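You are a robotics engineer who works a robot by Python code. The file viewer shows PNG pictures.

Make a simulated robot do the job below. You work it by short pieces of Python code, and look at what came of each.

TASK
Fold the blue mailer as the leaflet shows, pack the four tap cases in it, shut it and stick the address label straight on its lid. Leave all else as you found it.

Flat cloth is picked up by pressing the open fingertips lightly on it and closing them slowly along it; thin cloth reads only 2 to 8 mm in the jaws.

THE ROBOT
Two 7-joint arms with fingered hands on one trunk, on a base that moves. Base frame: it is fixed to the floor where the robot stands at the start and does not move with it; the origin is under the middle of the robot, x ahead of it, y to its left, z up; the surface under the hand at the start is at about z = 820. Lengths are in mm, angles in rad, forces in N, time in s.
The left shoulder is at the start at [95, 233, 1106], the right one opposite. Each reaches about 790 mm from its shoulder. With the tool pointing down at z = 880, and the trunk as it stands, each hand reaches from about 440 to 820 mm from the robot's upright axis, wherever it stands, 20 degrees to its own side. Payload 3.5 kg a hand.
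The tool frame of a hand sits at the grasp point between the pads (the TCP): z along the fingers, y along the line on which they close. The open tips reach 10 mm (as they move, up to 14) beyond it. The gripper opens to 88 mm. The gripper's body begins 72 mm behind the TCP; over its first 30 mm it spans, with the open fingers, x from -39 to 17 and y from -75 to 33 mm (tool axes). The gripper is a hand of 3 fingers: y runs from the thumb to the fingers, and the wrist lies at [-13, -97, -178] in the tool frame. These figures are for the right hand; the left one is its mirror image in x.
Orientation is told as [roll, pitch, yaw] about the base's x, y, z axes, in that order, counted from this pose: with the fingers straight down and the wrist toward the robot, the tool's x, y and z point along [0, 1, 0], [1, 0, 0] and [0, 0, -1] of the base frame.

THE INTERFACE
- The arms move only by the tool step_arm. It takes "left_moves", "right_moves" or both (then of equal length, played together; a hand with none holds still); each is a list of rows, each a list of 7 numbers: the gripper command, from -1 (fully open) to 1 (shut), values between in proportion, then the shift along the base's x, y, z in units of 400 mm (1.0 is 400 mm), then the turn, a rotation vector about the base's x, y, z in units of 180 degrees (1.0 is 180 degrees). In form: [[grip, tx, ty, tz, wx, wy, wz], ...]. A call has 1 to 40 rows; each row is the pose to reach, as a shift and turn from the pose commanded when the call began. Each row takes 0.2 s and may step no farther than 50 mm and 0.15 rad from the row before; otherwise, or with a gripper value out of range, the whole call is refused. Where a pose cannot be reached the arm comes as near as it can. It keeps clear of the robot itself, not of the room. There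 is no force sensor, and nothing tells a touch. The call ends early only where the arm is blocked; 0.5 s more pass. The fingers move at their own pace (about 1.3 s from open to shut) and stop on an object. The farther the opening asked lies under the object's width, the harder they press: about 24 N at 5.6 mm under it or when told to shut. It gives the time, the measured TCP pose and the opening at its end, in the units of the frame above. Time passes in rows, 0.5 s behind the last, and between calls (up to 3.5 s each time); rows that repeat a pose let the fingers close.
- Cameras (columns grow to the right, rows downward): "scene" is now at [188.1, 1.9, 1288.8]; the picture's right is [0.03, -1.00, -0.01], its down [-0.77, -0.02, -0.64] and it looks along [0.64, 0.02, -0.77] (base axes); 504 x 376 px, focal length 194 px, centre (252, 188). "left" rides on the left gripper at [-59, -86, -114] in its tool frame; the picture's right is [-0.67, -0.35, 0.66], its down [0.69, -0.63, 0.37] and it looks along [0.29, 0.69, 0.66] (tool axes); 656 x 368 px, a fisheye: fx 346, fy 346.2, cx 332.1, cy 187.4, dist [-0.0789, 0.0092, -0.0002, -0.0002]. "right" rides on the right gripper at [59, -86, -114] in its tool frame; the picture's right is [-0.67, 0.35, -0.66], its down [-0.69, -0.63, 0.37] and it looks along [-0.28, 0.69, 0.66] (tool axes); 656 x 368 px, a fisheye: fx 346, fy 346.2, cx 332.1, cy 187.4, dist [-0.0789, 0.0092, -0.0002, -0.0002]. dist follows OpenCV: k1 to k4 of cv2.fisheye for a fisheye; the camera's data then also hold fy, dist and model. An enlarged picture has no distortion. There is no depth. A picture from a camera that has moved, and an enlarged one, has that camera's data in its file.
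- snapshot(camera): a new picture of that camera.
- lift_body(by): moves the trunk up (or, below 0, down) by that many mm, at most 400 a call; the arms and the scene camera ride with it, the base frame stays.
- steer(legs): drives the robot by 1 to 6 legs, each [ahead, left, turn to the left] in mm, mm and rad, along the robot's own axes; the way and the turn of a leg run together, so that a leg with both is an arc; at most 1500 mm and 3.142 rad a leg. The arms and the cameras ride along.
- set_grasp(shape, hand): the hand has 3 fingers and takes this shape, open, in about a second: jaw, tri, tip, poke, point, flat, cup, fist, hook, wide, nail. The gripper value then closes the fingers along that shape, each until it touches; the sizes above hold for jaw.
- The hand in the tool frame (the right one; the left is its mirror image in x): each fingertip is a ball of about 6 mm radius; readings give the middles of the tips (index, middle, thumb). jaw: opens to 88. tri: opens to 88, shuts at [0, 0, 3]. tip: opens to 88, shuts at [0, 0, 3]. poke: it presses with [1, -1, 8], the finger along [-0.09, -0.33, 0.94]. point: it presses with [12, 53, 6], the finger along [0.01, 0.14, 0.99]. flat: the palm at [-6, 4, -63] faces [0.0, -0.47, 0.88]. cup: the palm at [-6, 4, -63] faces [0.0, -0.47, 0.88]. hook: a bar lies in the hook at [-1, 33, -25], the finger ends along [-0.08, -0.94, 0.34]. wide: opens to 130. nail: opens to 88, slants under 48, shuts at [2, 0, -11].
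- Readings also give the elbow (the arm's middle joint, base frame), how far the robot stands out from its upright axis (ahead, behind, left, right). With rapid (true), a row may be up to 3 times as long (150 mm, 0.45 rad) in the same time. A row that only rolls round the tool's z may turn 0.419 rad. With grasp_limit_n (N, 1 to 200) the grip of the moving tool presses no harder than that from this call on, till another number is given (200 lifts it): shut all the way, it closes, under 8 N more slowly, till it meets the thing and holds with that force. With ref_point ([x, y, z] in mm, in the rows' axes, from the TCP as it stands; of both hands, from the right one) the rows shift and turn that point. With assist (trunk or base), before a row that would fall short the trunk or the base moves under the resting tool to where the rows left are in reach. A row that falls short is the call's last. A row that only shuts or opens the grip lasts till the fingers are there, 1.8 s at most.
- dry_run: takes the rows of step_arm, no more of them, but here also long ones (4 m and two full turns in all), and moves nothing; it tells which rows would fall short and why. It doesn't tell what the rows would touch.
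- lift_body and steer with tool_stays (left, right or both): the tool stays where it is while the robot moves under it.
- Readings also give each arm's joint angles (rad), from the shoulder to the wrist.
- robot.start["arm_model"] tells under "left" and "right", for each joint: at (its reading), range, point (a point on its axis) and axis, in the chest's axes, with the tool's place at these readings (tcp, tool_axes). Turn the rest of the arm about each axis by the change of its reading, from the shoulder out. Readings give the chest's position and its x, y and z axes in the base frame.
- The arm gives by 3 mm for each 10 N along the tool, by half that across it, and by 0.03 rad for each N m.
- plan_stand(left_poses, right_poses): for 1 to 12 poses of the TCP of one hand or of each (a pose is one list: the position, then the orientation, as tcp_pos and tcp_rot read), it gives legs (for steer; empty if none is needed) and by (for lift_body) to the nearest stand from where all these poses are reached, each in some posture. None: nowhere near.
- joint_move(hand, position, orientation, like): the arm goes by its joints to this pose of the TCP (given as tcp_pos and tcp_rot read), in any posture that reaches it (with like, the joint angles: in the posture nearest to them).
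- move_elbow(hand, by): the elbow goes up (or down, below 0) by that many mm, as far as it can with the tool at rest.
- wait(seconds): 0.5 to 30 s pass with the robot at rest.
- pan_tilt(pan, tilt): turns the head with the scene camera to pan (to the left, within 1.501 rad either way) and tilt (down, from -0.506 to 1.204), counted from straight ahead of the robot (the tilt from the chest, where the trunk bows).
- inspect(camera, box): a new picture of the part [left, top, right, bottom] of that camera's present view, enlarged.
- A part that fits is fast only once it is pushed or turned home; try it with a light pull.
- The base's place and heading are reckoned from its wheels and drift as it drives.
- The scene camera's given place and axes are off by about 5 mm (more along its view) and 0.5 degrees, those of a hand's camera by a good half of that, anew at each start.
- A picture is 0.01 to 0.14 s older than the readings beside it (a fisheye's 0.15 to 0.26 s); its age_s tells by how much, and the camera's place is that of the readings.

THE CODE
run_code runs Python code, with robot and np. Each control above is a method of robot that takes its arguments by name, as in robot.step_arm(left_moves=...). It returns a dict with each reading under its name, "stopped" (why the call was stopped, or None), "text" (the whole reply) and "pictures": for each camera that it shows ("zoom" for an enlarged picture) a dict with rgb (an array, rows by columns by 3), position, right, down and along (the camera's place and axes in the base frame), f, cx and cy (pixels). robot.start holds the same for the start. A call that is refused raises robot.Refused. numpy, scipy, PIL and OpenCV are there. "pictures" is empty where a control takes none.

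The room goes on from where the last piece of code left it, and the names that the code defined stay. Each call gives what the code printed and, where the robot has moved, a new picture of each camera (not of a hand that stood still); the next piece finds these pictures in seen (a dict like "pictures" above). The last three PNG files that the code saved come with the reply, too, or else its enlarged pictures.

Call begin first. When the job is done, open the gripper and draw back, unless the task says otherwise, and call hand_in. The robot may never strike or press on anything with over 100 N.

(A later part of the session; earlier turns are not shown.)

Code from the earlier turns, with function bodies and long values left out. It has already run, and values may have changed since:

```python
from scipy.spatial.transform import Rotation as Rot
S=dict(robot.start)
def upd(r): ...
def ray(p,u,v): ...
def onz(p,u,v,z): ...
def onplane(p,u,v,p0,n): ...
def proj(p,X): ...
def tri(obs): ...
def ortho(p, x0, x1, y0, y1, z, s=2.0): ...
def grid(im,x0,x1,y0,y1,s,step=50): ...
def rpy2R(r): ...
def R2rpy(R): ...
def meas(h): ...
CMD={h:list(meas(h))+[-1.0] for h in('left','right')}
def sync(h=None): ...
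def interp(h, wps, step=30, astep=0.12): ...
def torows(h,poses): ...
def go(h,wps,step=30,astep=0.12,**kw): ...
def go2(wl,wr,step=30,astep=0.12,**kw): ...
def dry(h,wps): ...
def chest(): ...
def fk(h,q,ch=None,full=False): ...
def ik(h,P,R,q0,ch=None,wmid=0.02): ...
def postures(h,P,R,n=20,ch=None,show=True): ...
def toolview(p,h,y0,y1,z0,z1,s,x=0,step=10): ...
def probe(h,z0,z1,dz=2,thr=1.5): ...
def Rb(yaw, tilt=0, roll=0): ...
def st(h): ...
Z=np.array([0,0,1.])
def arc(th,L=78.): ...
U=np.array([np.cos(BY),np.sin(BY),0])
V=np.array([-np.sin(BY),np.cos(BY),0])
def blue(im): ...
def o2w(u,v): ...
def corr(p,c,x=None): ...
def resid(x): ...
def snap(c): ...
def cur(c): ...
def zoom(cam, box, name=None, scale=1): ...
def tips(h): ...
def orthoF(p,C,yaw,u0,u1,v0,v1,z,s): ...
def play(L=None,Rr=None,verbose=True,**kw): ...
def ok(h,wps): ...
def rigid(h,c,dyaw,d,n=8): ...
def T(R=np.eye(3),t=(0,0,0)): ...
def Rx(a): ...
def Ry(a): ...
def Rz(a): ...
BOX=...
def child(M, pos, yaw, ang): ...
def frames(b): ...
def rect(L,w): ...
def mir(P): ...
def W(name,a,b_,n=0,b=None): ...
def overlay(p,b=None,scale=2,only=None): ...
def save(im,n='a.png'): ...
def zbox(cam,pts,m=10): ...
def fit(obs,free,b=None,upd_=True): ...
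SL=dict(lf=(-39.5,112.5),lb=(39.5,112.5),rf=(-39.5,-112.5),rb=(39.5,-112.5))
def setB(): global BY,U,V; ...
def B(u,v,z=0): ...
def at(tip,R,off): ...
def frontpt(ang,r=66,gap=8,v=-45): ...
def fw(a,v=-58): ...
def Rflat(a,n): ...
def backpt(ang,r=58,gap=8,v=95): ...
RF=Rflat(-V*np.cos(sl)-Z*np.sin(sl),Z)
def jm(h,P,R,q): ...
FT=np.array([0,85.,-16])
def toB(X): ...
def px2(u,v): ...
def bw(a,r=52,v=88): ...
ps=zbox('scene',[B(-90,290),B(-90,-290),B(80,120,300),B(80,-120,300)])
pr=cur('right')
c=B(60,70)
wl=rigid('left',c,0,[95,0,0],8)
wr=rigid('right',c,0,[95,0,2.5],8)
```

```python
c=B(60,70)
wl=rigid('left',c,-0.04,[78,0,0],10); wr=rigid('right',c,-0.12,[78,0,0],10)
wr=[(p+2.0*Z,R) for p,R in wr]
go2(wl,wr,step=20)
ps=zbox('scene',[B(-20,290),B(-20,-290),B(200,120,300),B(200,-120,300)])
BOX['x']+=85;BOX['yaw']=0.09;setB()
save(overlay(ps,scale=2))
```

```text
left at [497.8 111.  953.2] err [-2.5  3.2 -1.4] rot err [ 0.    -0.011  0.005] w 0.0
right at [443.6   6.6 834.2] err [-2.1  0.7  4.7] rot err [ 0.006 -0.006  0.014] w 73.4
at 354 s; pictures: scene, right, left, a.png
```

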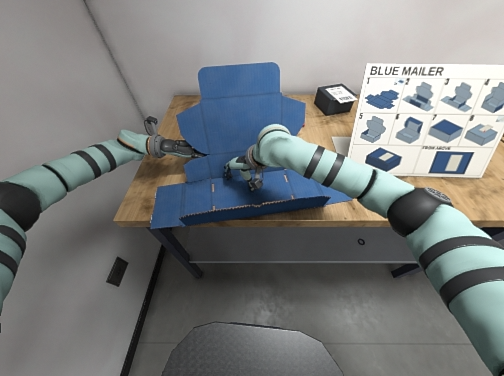

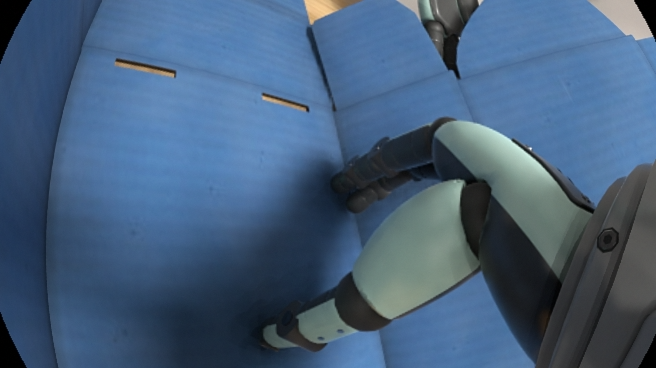

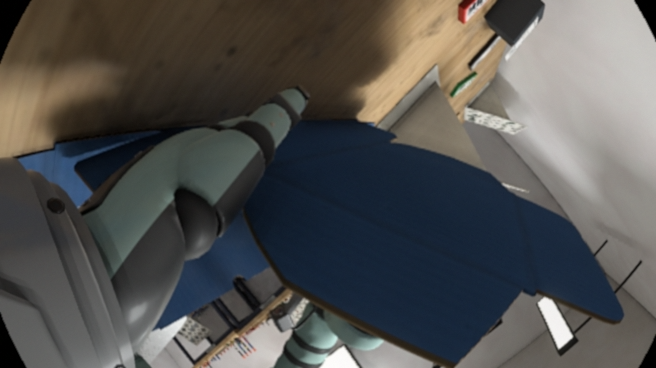

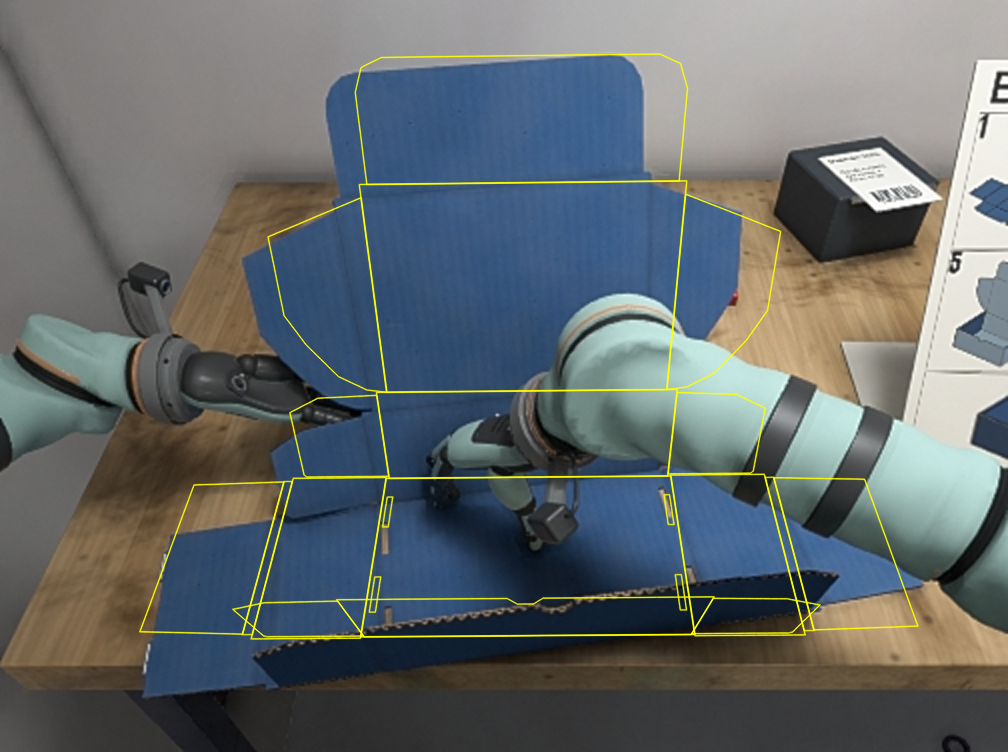

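```python
pr=cur('right')
fit([(pr,'base',SL['lf'],(145,68)),(pr,'base',SL['lb'],(285,102)),(ps,'il',(74,70),px2(143,698)),(ps,'ir',(74,-70),px2(921,586)),(ps,'il',(74,-70),px2(172,536)),(ps,'lid',(146,107.5),px2(334,201)),(ps,'dr',(67,114),px2(742,214)),(pr,'back',(77.5,113),(458,79))],['x','y','yaw','back','lid']); setB()
print([toB(t) for t in tips('left')],[toB(t) for t in tips('right')])
sl=np.radians(18); V2=Rz(-0.03)@V
RF=Rflat(-V2*np.cos(sl)-Z*np.sin(sl),Z)
print(ok('left',[bw(a) for a in (60,45,90,120,148)]))
def Rlean(yaw,lean): return Rot.from_rotvec(-V*lean).as_matrix()@Rb(yaw)
RS=Rlean(np.pi/2,0.95); print(np.round(RS,2))
print(ok('right',[(B(-20,30,130),Rb(1.2)),(B(-130,55,110),Rlean(np.pi/2,0.4)),(B(-110,55,15),RS),(B(-87,55,12),RS)]))
```

```text
{'x': 415.667, 'y': -33.062, 'yaw': 0.244, 'back': 63.941, 'lid': 4.213} res [1.8 2.4 1.2 1.6 0.6 1.5 1.4 0.4]
[array([120.2,  90.1,  50.8]), array([100.6,  85.3,  47. ]), array([149.2, 119.5,  69.5])] [array([60.1, 67. ,  8.4]), array([69.5, 57. ,  8.9]), array([ 8.4, -0.5,  8.7])]
True
[[-0.56 -0.24  0.79]
 [-0.14  0.97  0.2 ]
 [-0.81  0.   -0.58]]
True
at 354 s; pictures: scene
```

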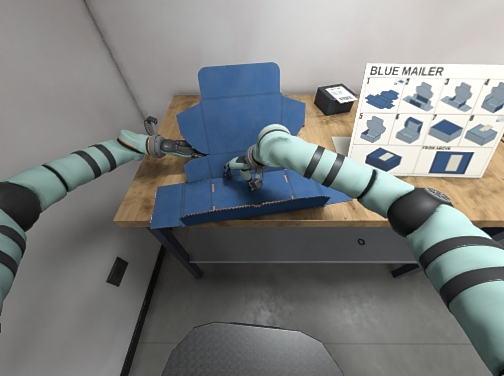

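```python
go('left',[bw(a,v=80) for a in (55,48,42)],step=10)
go('right',[(CMD['right'][0]+20*Z-6*U,None),(B(-10,20,135),Rb(1.2),-1)],step=20)
ps=zbox('scene',[B(-90,290),B(-90,-290),B(250,120,220),B(250,-120,220)])
BOX['back']=38
save(overlay(ps,scale=2))
```

```text
left at [503.4 109.3 924.3] err [-2.8  1.6 -4.8] rot err [-0.001 -0.     0.003] w 0.0
right at [401.3 -15.7 959.9] err [0.2 0.4 2.4] rot err [ 0.003 -0.003  0.001] w 81.7
at 357 s; pictures: scene, right, left, a.png
```

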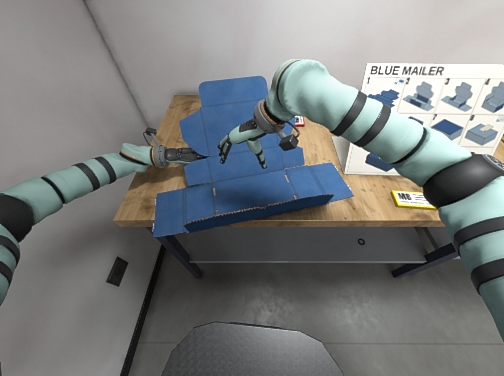

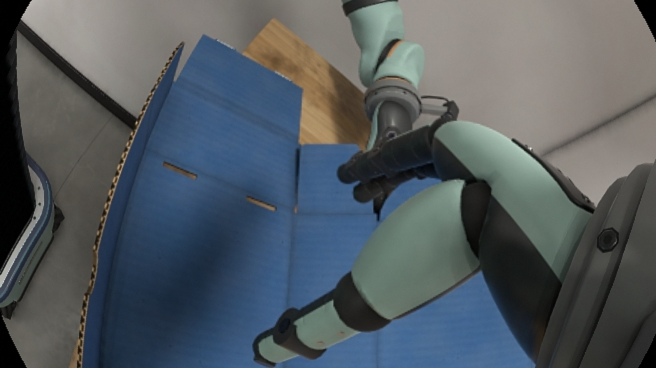

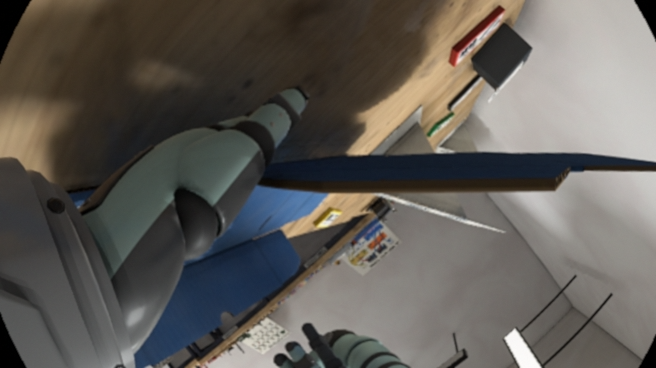

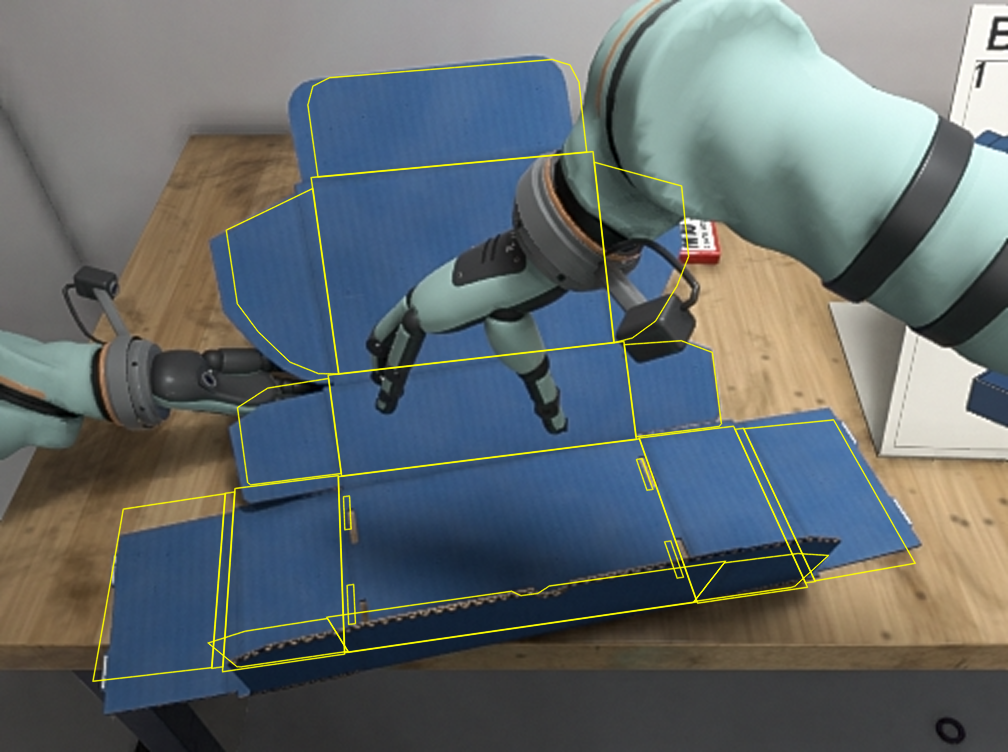

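```python
pr=cur('right')
fit([(pr,'base',SL['lf'],(180,170)),(pr,'base',SL['lb'],(261,204)),(ps,'il',(74,70),px2(105,714)),(ps,'ir',(74,-70),px2(919,547)),(ps,'il',(74,-70),px2(120,535)),(ps,'ir',(74,70),px2(830,409)),(ps,'lid',(146,107.5),px2(295,185)),(pr,'front',(77.5,-11),(88,292))],['x','y','yaw','back','front']); setB()
RS=Rlean(np.pi/2,0.95)
wp=[(B(-135,52,125),Rlean(np.pi/2-0.15,0.45)),(B(-130,52,40),RS),(B(-108,52,16),RS)]
assert ok('right',wp)
go('right',wp,step=25,astep=0.13); sync('right'); print(S['right_elbow'],S['right_joint angles'])
go('right',[(B(-97,52,15),RS)],step=8)
print([toB(t) for t in tips('right')])
```

```text
{'x': 410.131, 'y': -43.134, 'yaw': 0.32, 'back': 40.939, 'front': 79.098} res [ 6.3  4.9  4.3  3.   3.5  1.1  0.4 15.1]
right at [291.5 -29.4 839.4] err [ 0.2 -1.7  0.9] rot err [-0.003  0.001  0.007] w 81.7
[181.6, -449.1, 906.0] [0.887, 0.684, -1.112, 2.32, 0.569, -1.045, -0.18]
right at [301.4 -23.6 837.5] err [-0.3  0.6  0. ] rot err [0.005 0.005 0.001] w 81.7
[array([-98. , 103.7,   9.5]), array([-89.4, 102.8,  20.5]), array([-97.2,   2.7,  14.5])]
at 364 s; pictures: scene, right
```

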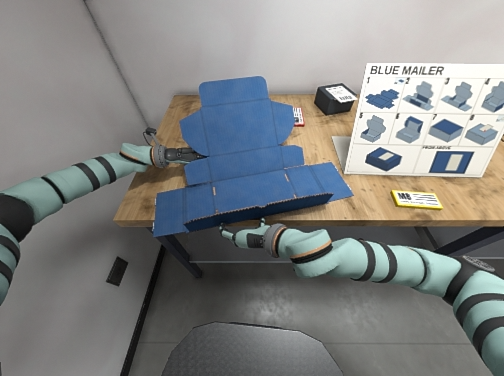

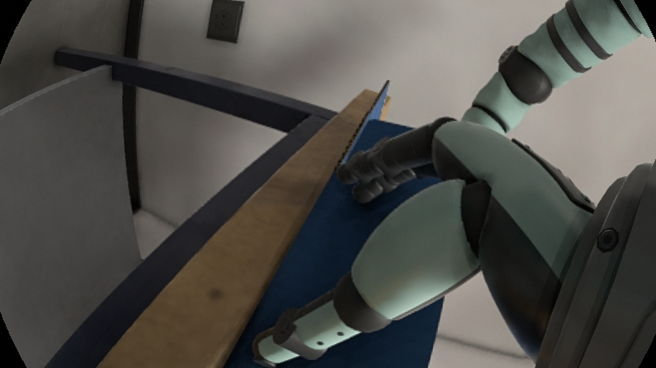

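```python
c=B(0,-60); dy=-0.17; d=np.array([8,8,0.])
wr=rigid('right',c,dy,d+5*U,10); wr=[(p,Rz(0.07*(i+1)/10)@R) for i,(p,R) in enumerate(wr)]
wl=[(p,CMD['left'][1]) for p,R in rigid('left',c,dy,d,10)]
C2=Rz(dy)@(B(0,0)-c)+c+d
BOX.update(x=C2[0],y=C2[1],yaw=BOX['yaw']+dy); setB()
V2=Rz(0.03)@V; RF=Rflat(-V2*np.cos(sl)-Z*np.sin(sl),Z)
wl=[bw(42,v=84)]
assert ok('left',wl) and ok('right',wr[-1:])
go2([(CMD['left'][0]+(wl[0][0]-CMD['left'][0])*i/10,RF) for i in range(1,11)],wr)
ps=zbox('scene',[B(-90,290),B(-90,-290),B(250,120,220),B(250,-120,220)])
save(overlay(ps,scale=2))
```

```text
left at [527.1 105.  925.5] err [-1.7  2.5 -3.6] rot err [-0.001 -0.002  0.003] w 0.0
right at [329.7   8.  839.4] err [0.6 2.2 1.9] rot err [ 0.    -0.001  0.001] w 81.5
at 368 s; pictures: scene, right, left, a.png
```

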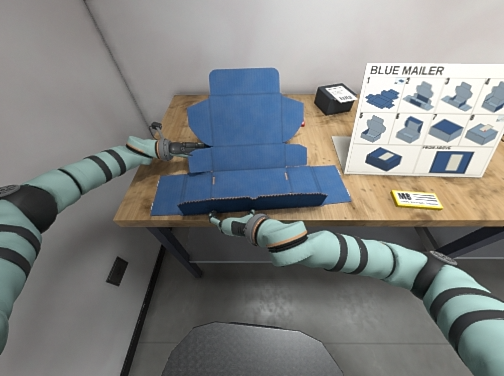

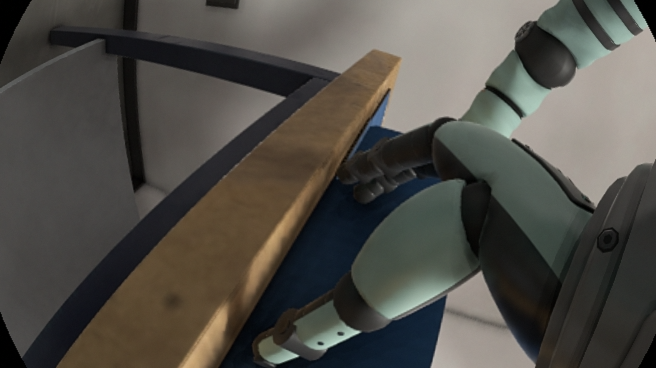

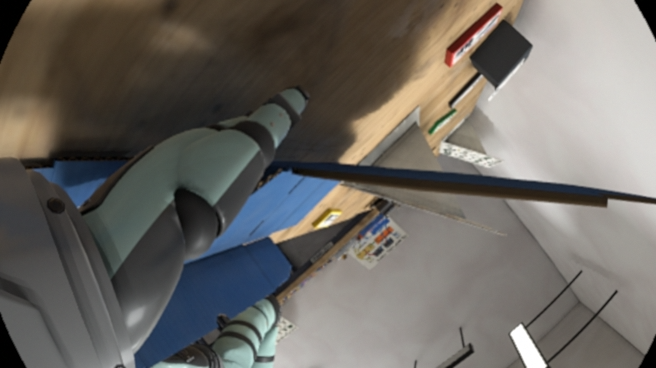

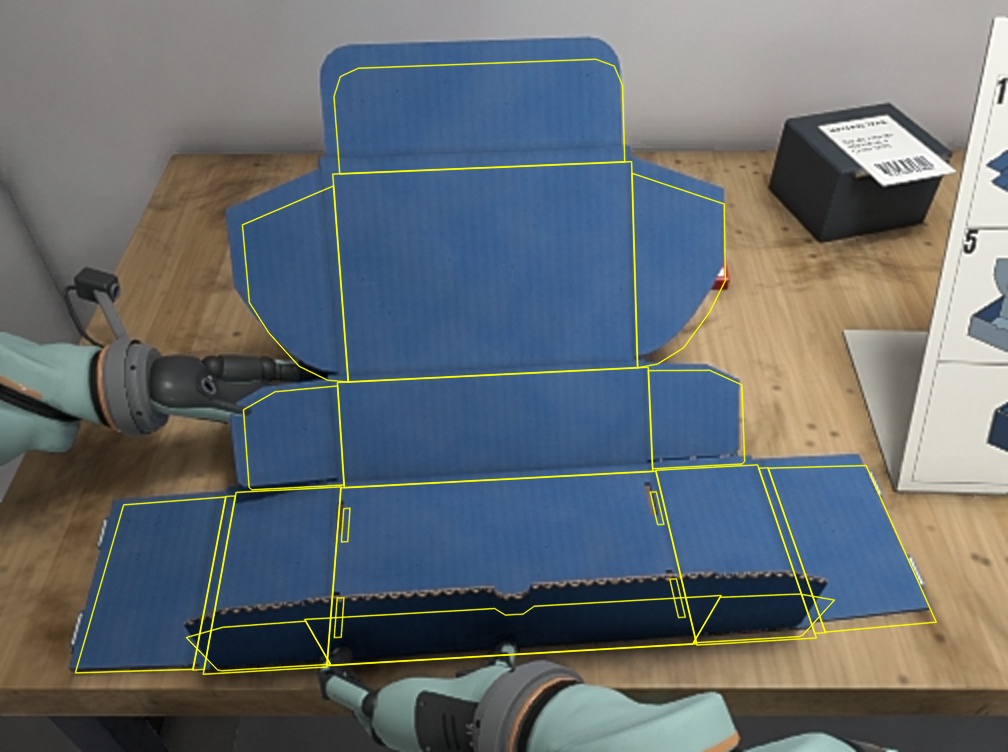

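```python
fit([(ps,'il',(74,70),px2(70,669)),(ps,'ir',(74,-70),px2(929,609)),(ps,'il',(74,-70),px2(112,500)),(ps,'ir',(74,70),px2(860,455)),(ps,'lid',(146,107.5),px2(320,158)),(ps,'front',(77.5,-11),px2(495,588))],['x','y','yaw','back','front']); setB()
def bw(a,r=55,v=80,gap=12): return at(backpt(a,r=r,gap=gap,v=v),RF,FT)
go('left',[bw(a) for a in range(48,103,6)],step=10); print(st('right'))
ps=zbox('scene',[B(-90,290),B(-90,-290),B(75,120,300),B(75,-120,300)])
BOX['back']=95
save(overlay(ps,scale=2))
```

```text
{'x': 433.785, 'y': -29.471, 'yaw': 0.163, 'back': 47.936, 'front': 84.093} res [2.  0.7 5.1 2.2 1.4 2.5]
left at [488.3  98.1 955. ] err [-1.1  2.2 -3. ] rot err [ 0.005 -0.009  0.005] w 0.0
right cmd [329.1   5.8 837.5] err [-1.4  0.4 -0.5] rot [0.001 0.001 0.006] tips [[5.2, 51.0, 2.7], [-7.6, 50.5, 2.9], [0.2, -50.0, 0.0]]
at 373 s; pictures: scene, right, left, a.png
```

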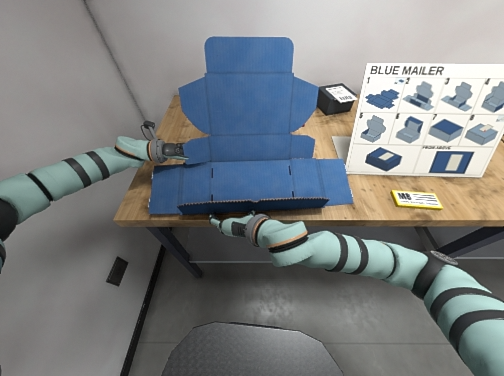

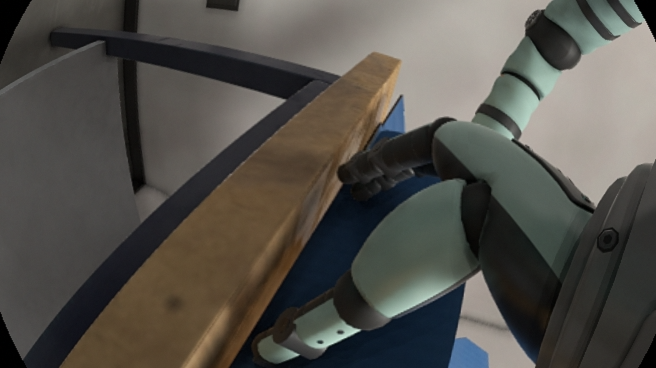

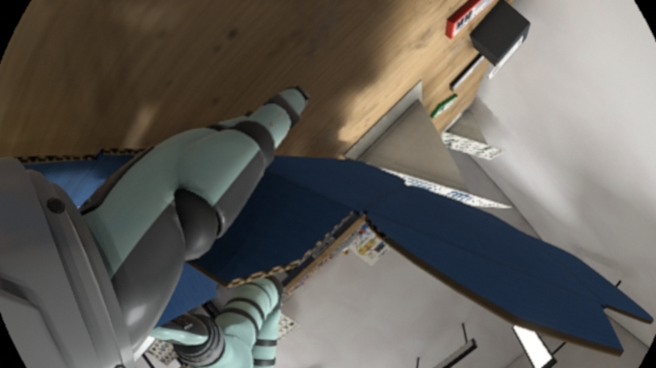

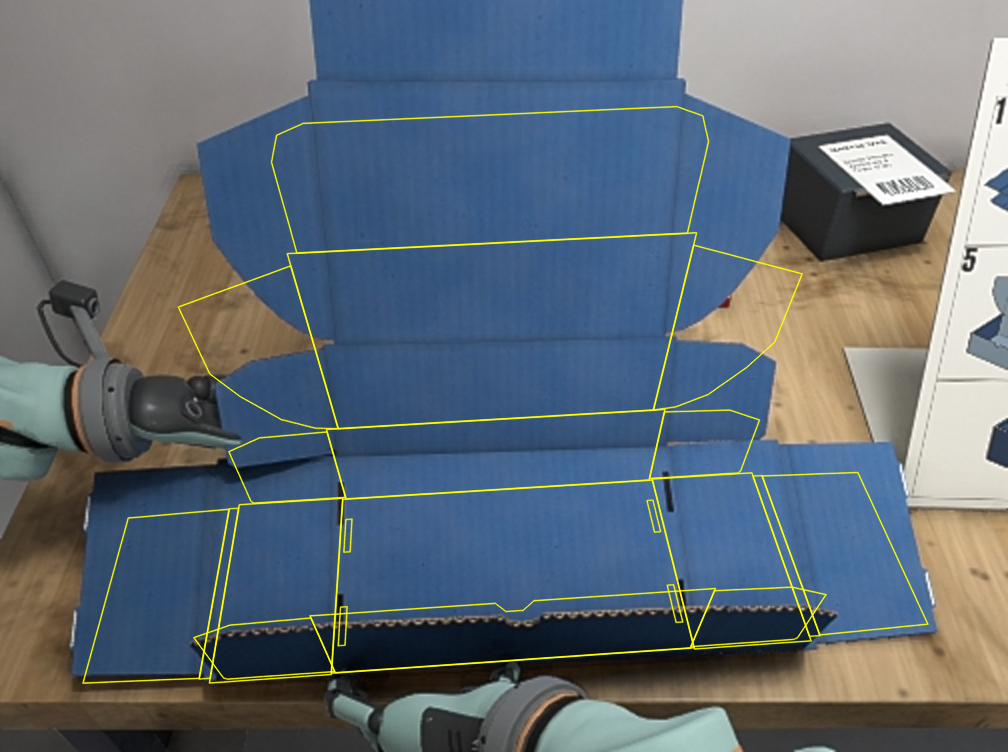

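```python
go('left',[bw(a) for a in range(96,41,-6)],step=10)
go('right',[(CMD['right'][0]-35*U+15*Z,None)],step=15)
ps=zbox('scene',[B(-90,290),B(-90,-290),B(250,120,220),B(250,-120,220)])
BOX['back']=45
save(overlay(ps,scale=2))
```

```text
left at [536.5 104.8 926.7] err [-0.9  1.  -2.9] rot err [-0.003  0.002  0.004] w 0.0
right at [294.    1.9 853.5] err [-0.6  1.8  1. ] rot err [ 0.002 -0.003 -0.001] w 86.4
at 376 s; pictures: scene, right, left, a.png
```

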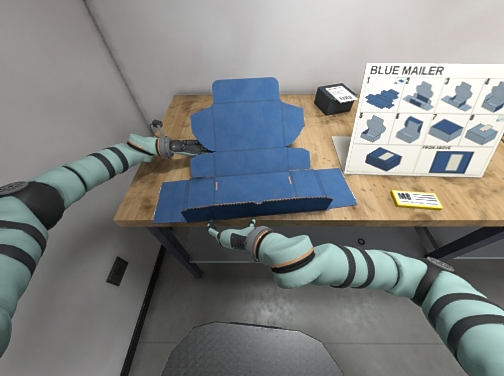

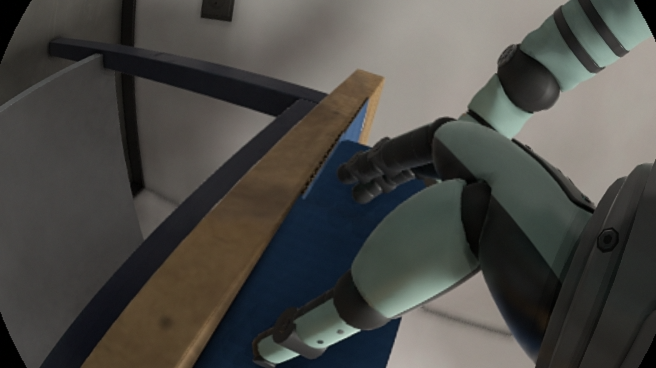

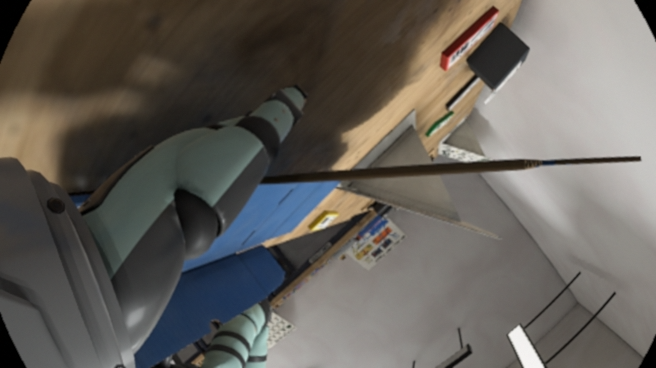

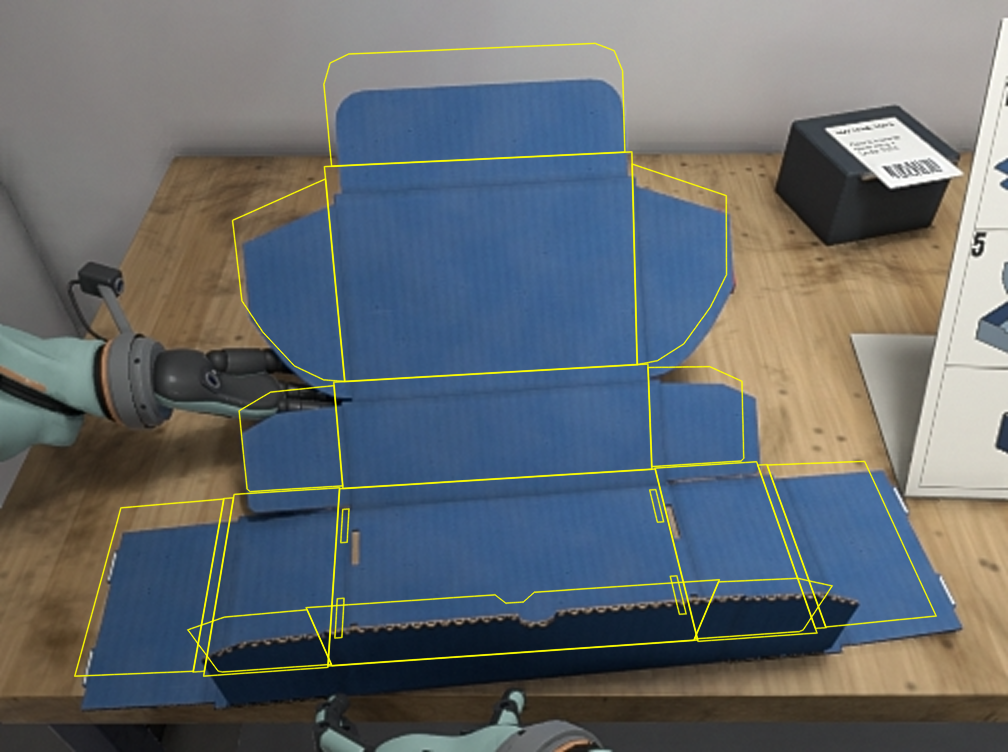

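```python
fit([(ps,'il',(74,70),px2(80,710)),(ps,'ir',(74,-70),px2(962,629)),(ps,'il',(74,-70),px2(123,533)),(ps,'ir',(74,70),px2(886,471)),(ps,'lid',(146,107.5),px2(335,195)),(ps,'back',(77.5,113),px2(350,400)),(ps,'front',(77.5,-11),px2(517,616)),(ps,'base',SL['lb'],px2(355,548))],['x','y','yaw','back','front','lid']); setB()
print([toB(t) for t in tips('left')])
RH=Rlean(np.pi/2,0.72)
wp=[(CMD['right'][0]-10*U+120*Z,Rlean(np.pi/2,0.55)),(B(20,55,130),Rlean(np.pi/2,0.55)),(B(56,55,35),RH)]
assert ok('right',wp)
go('right',wp,step=25); sync('right'); print(S['right_elbow'],S['right_joint angles'],[toB(t) for t in tips('right')])
```

```text
{'x': 416.976, 'y': -42.477, 'yaw': 0.184, 'back': 37.843, 'front': 86.605, 'lid': 4.048} res [2.1 1.4 1.7 3.4 0.7 2.4 0.5 1. ]
[array([154. ,  94.5,  24.3]), array([135.1,  83.8,  28.4]), array([178. , 129.3,  43.2])]
right at [460.5  21.4 858. ] err [-1.5 -0.4  0.5] rot err [-0.003 -0.001 -0.006] w 86.4
[234.4, -335.9, 921.9] [1.1, 0.321, -0.759, 1.602, 1.103, -1.175, -0.529] [array([ 52.6, 105.8,  29.9]), array([ 64.2, 105.3,  39.1]), array([54. ,  4.8, 35.5])]
at 380 s; pictures: scene, right
```

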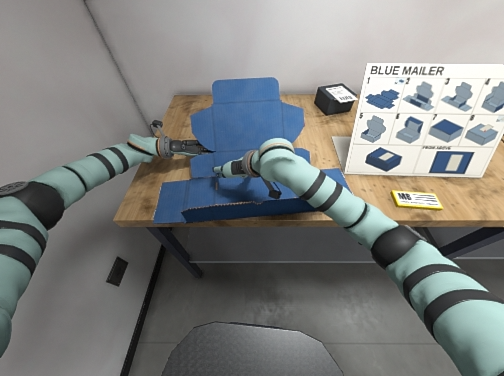

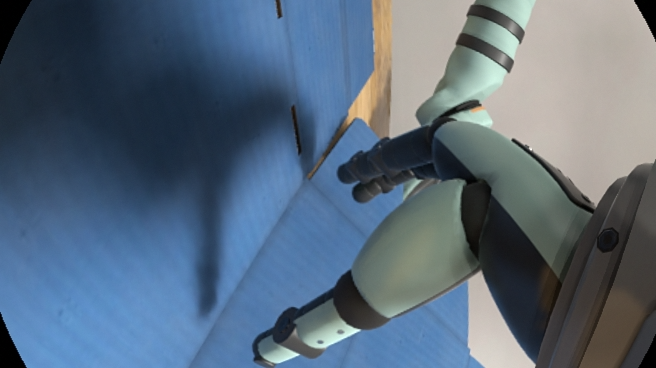

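```python
RH=Rot.from_rotvec(U*0.055).as_matrix()@Rz(0.13)@Rlean(np.pi/2,0.72)
go('right',[(B(56,50,20),RH)],step=8); print([toB(t) for t in tips('right')])
go('right',[(B(56,50,6.5),RH)],step=4); print([toB(t) for t in tips('right')])
V2=Rz(0.0)@V; RF=Rflat(-V2*np.cos(sl)-Z*np.sin(sl),Z)
def bw(a,r=56,v=75,gap=14): return at(backpt(a,r=r,gap=gap,v=v),RF,FT)
go('left',[bw(a) for a in range(42,97,6)],step=10); print(st('right'))
ps=zbox('scene',[B(-90,290),B(-90,-290),B(75,120,300),B(75,-120,300)])
BOX['back']=95;BOX['lid']=0
save(overlay(ps,scale=2))
```

```text
right at [465.   19.2 842.7] err [2.1 2.3 0.2] rot err [0.003 0.001 0.002] w 86.4
[array([ 49.7, 102.4,  17.7]), array([ 61.2, 102.9,  27. ]), array([64.9,  2.4, 17.2])]
right at [462.4  18.  829.5] err [-0.5  1.1  0.5] rot err [-0.001  0.001 -0.001] w 81.6
[array([ 47. , 101.7,   4.3]), array([ 58.6, 102.2,  13.6]), array([64.9,  0.9,  4.8])]
left at [476.6  82.3 956.3] err [-2.5  1.6 -2.6] rot err [ 0.005 -0.01   0.003] w 0.0
right cmd [462.9  16.9 829. ] err [-1.1 -0.1  1.2] rot [-0.002 -0.004  0.006] tips [[4.7, 48.6, 2.5], [-7.8, 50.7, 3.1], [-0.4, -48.4, -0.6]]
at 386 s; pictures: scene, right, left, a.png
```

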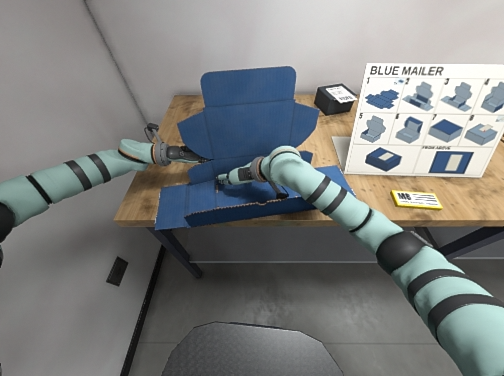

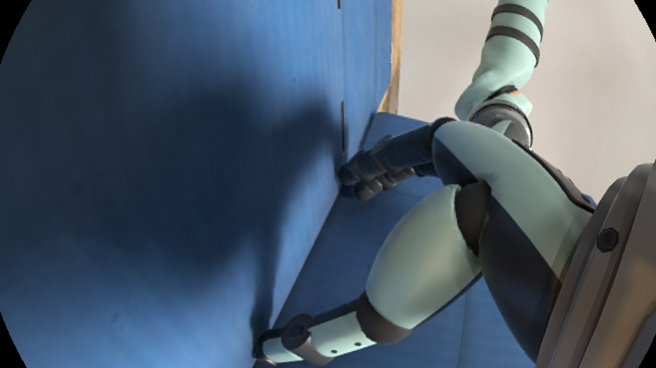

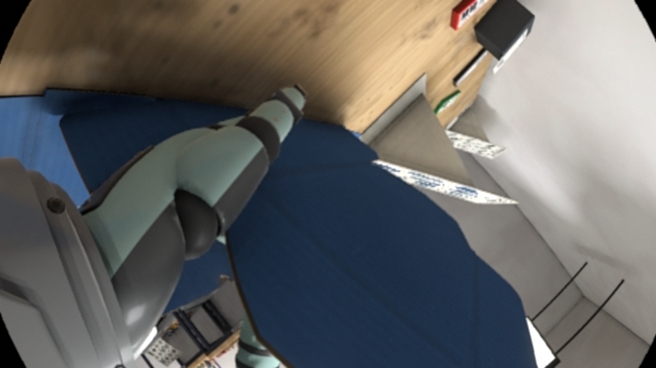

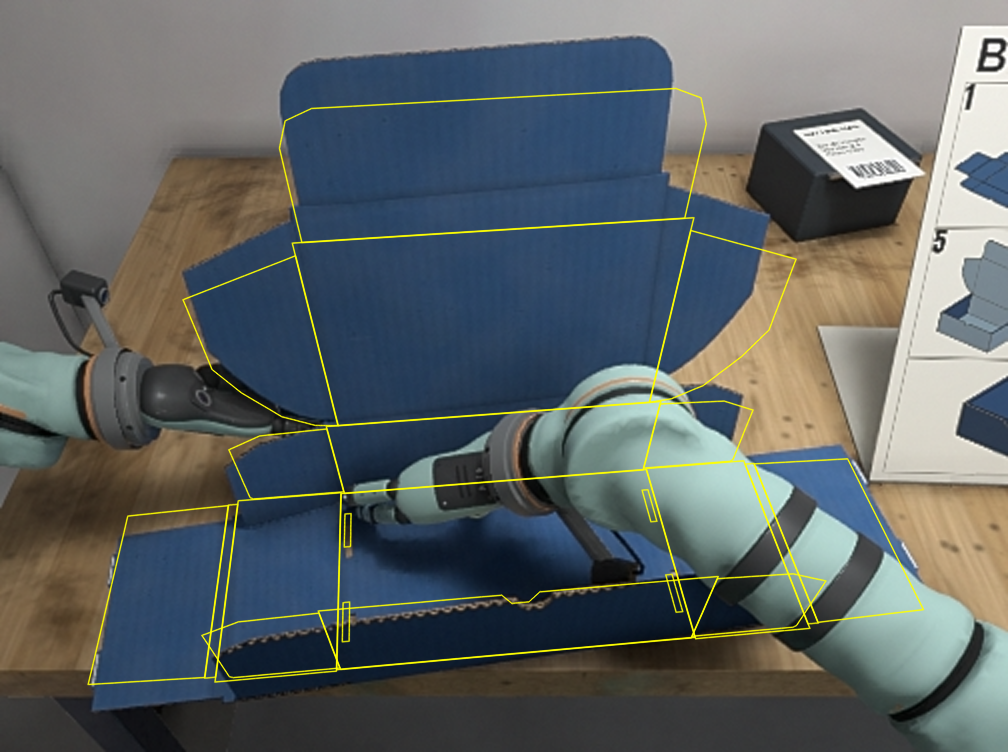

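```python
fit([(ps,'il',(74,70),px2(92,711)),(ps,'il',(74,-70),px2(121,541)),(ps,'ir',(74,70),px2(840,446)),(ps,'lid',(146,107.5),px2(290,209)),(ps,'lid',(146,-107.5),px2(668,172)),(ps,'tuck',(70,84),px2(310,62)),(ps,'front',(77.5,-11),px2(510,599)),(ps,'back',(77.5,113),px2(336,428))],['x','y','yaw','back','front','lid']); setB()
print([toB(t) for t in tips('left')],[toB(t) for t in tips('right')])
V2=Rz(-0.03)@V; RF=Rflat(-V2*np.cos(sl)-Z*np.sin(sl),Z)
def bw(a,r=56,v=75,gap=11): return at(backpt(a,r=r,gap=gap,v=v),RF,FT)
go('right',[(CMD['right'][0]-1.5*Z,None)],verbose=False)
go('left',[bw(a) for a in range(90,121,5)],step=10); print(st('right'))
ps=zbox('scene',[B(-90,290),B(-90,-290),B(0,150,300),B(75,-120,300)])
BOX['back']=118
save(overlay(ps,scale=2))
```

```text
{'x': 413.148, 'y': -46.657, 'yaw': 0.243, 'back': 88.237, 'front': 88.073, 'lid': -8.089} res [1.5 2.4 1.4 0.8 1.1 0.2 3.4 5.4]
[array([101.8,  81.2,  53.8]), array([85.4, 73.5, 48.2]), array([127.5, 114.5,  73.1])] [array([56.9, 98.4,  5.2]), array([ 66.5, 100.8,  13.2]), array([66.1,  1.6,  5.9])]
left at [442.7  76.1 957.8] err [-0.4  2.3  2.1] rot err [ 0.007 -0.028  0.012] w 0.0
right cmd [462.9  16.9 827.5] err [-5.1  1.8  3.4] rot [-0.001 -0.005  0.016] tips [[3.7, 46.3, 2.6], [-6.0, 48.3, 3.4], [-1.0, -50.1, 0.3]]
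at 391 s; pictures: scene, left, a.png
```

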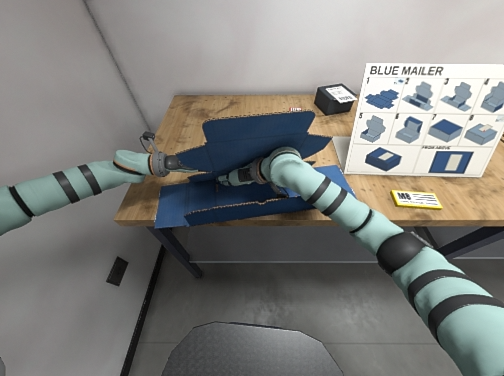

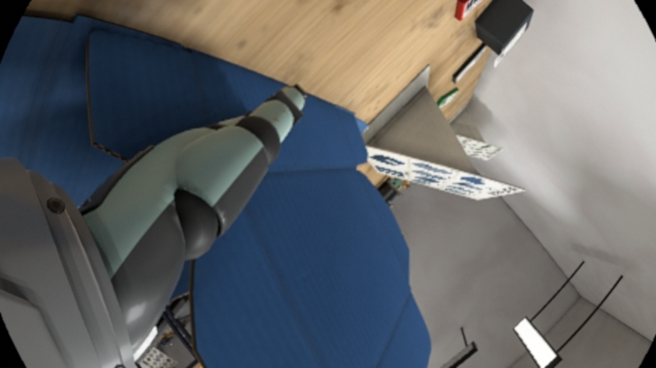

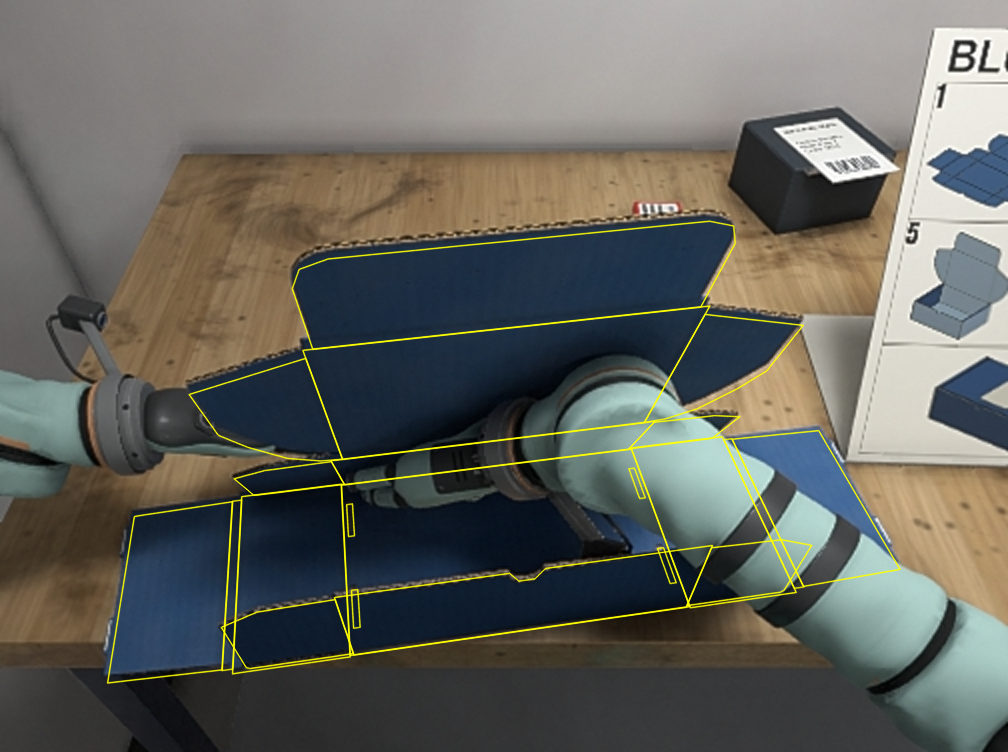

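```python
go('left',[bw(a) for a in range(112,44,-8)],step=10); print(st('right'))
ps=zbox('scene',[B(-90,290),B(-90,-290),B(200,120,280),B(200,-120,280)])
BOX['back']=62;BOX['lid']=0
save(overlay(ps,scale=2))
```

```text
left at [503.   91.2 933.1] err [-2.3  2.  -2.9] rot err [-0.001  0.003  0.002] w 0.0
right cmd [462.9  16.9 827.5] err [-2.7  1.8  5.7] rot [0.015 0.005 0.005] tips [[6.7, 42.1, 4.0], [-8.4, 49.8, 3.2], [-0.2, -47.1, -0.1]]
at 396 s; pictures: scene, left, a.png
```

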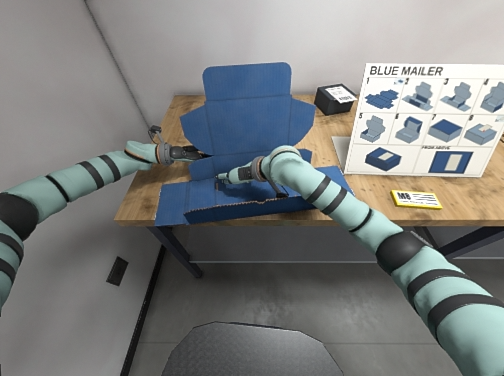

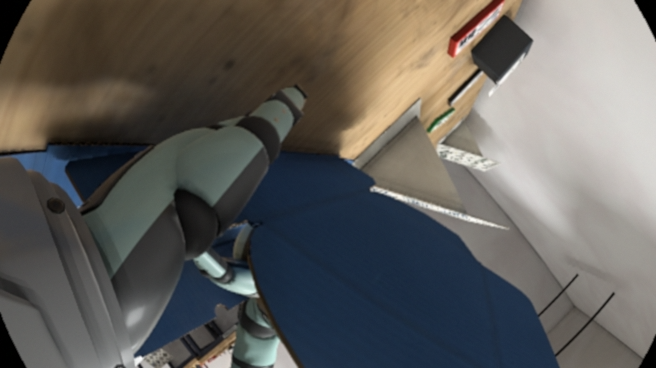

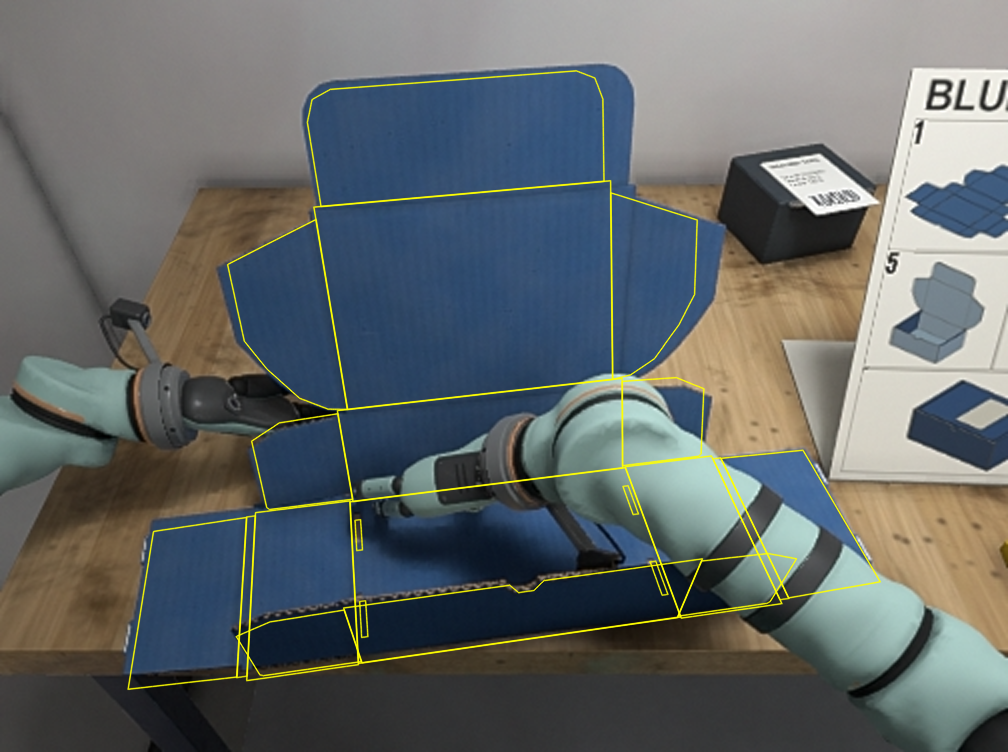

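```python
fit([(ps,'il',(74,70),px2(124,675)),(ps,'il',(74,-70),px2(153,519)),(ps,'ir',(74,70),px2(803,451)),(ps,'lid',(146,107.5),px2(310,214)),(ps,'lid',(146,-107.5),px2(635,184)),(ps,'dr',(67,114),px2(725,225)),(ps,'front',(77.5,-11),px2(508,582)),(ps,'back',(77.5,113),px2(338,411))],['x','y','yaw','back','front','lid']); setB()
go('right',[(CMD['right'][0]+15*Z-10*U,None),(B(10,50,130),Rlean(np.pi/2,0.55))],step=20)
RS=Rz(0.07)@Rlean(np.pi/2,0.95)
wp=[(B(-135,48,125),Rlean(np.pi/2,0.55)),(B(-130,48,40),RS),(B(-108,48,16),RS)]
assert ok('right',wp)
go('right',wp,step=25,astep=0.13); sync('right')
go('right',[(B(-88,48,14),RS)],step=8)
print([toB(t) for t in tips('right')])
ps=zbox('scene',[B(-90,290),B(-90,-290),B(150,120,290),B(150,-120,290)])
save(overlay(ps,scale=2))
```

```text
{'x': 418.28, 'y': -44.065, 'yaw': 0.223, 'back': 75.425, 'front': 85.417, 'lid': 1.474} res [1.3 1.7 1.2 1.3 1.3 2.  2.5 1.4]
right at [418.3   7.7 952.3] err [ 1.3  0.8 -0.2] rot err [ 0.001 -0.006  0.006] w 86.8
right at [302.  -18.9 838.8] err [-0.3  2.2  0.3] rot err [0.004 0.003 0.002] w 86.8
right at [322.7 -17.6 835.3] err [ 0.9 -0.9 -1.2] rot err [ 0.004 -0.006  0.003] w 86.9
[array([-91.8,  92.6,   6.7]), array([-83.6,  97.2,  17.9]), array([-82.9,  -2.5,  12.2])]
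at 403 s; pictures: scene, right, a.png
```

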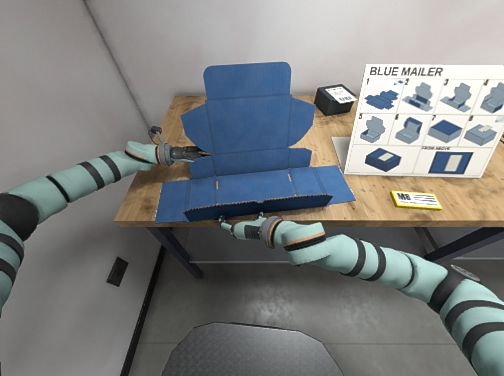

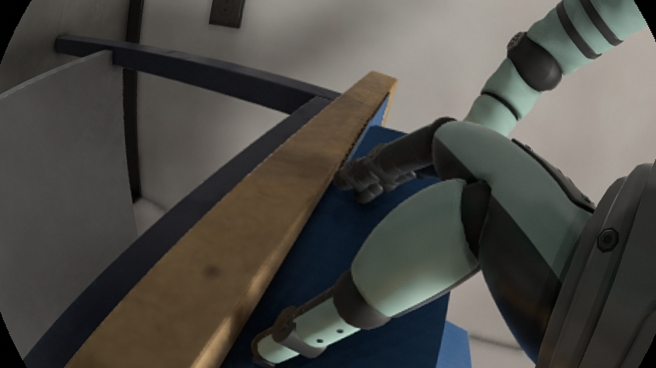

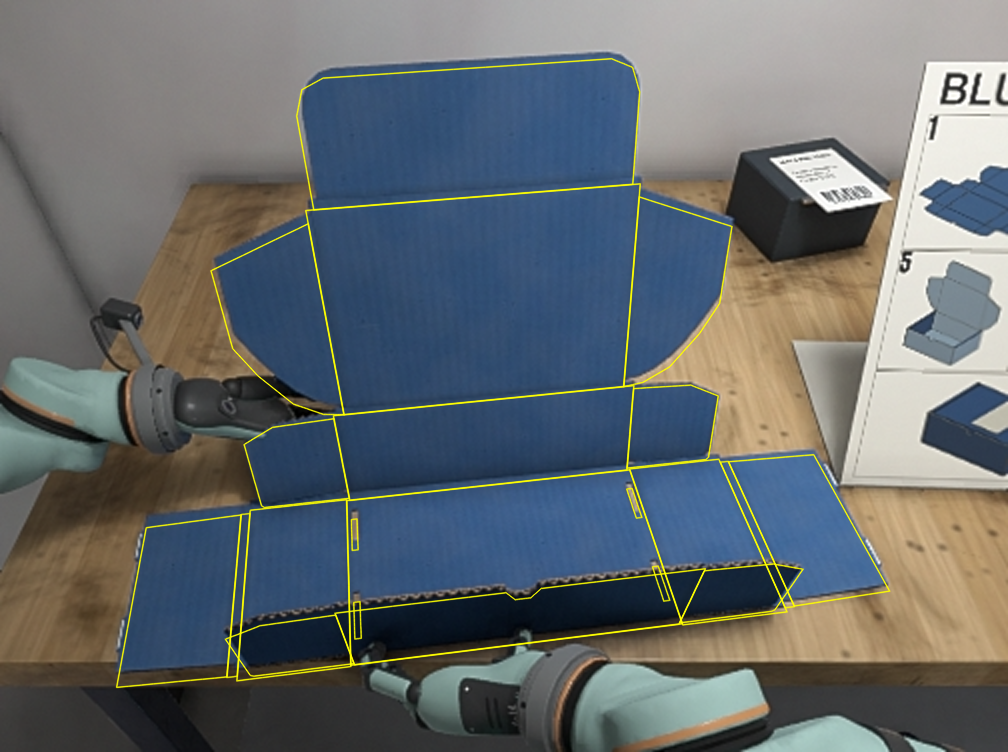

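```python
BOX['x']+=3*U[0]; BOX['y']+=3*U[1]
V2=V; RF=Rflat(-V2*np.cos(sl)-Z*np.sin(sl),Z)
def bw(a,r=56,v=65,gap=11): return at(backpt(a,r=r,gap=gap,v=v),RF,FT)
go('left',[bw(a) for a in range(54,115,6)],step=10); print(st('right'))
BOX['back']=112
ps=zbox('scene',[B(-90,290),B(-90,-290),B(0,150,300),B(75,-120,300)]); save(overlay(ps,scale=2))
```

```text
left at [459.1  70.  954.6] err [-1.3  2.3 -2.8] rot err [ 0.002 -0.005  0.006] w 0.0
right cmd [321.8 -16.7 836.5] err [0.2 0.7 0.5] rot [ 0.005 -0.006  0.008] tips [[5.7, 45.8, 2.7], [-8.9, 50.7, 2.7], [-0.1, -49.7, 1.0]]
at 407 s; pictures: scene, right, left, a.png
```

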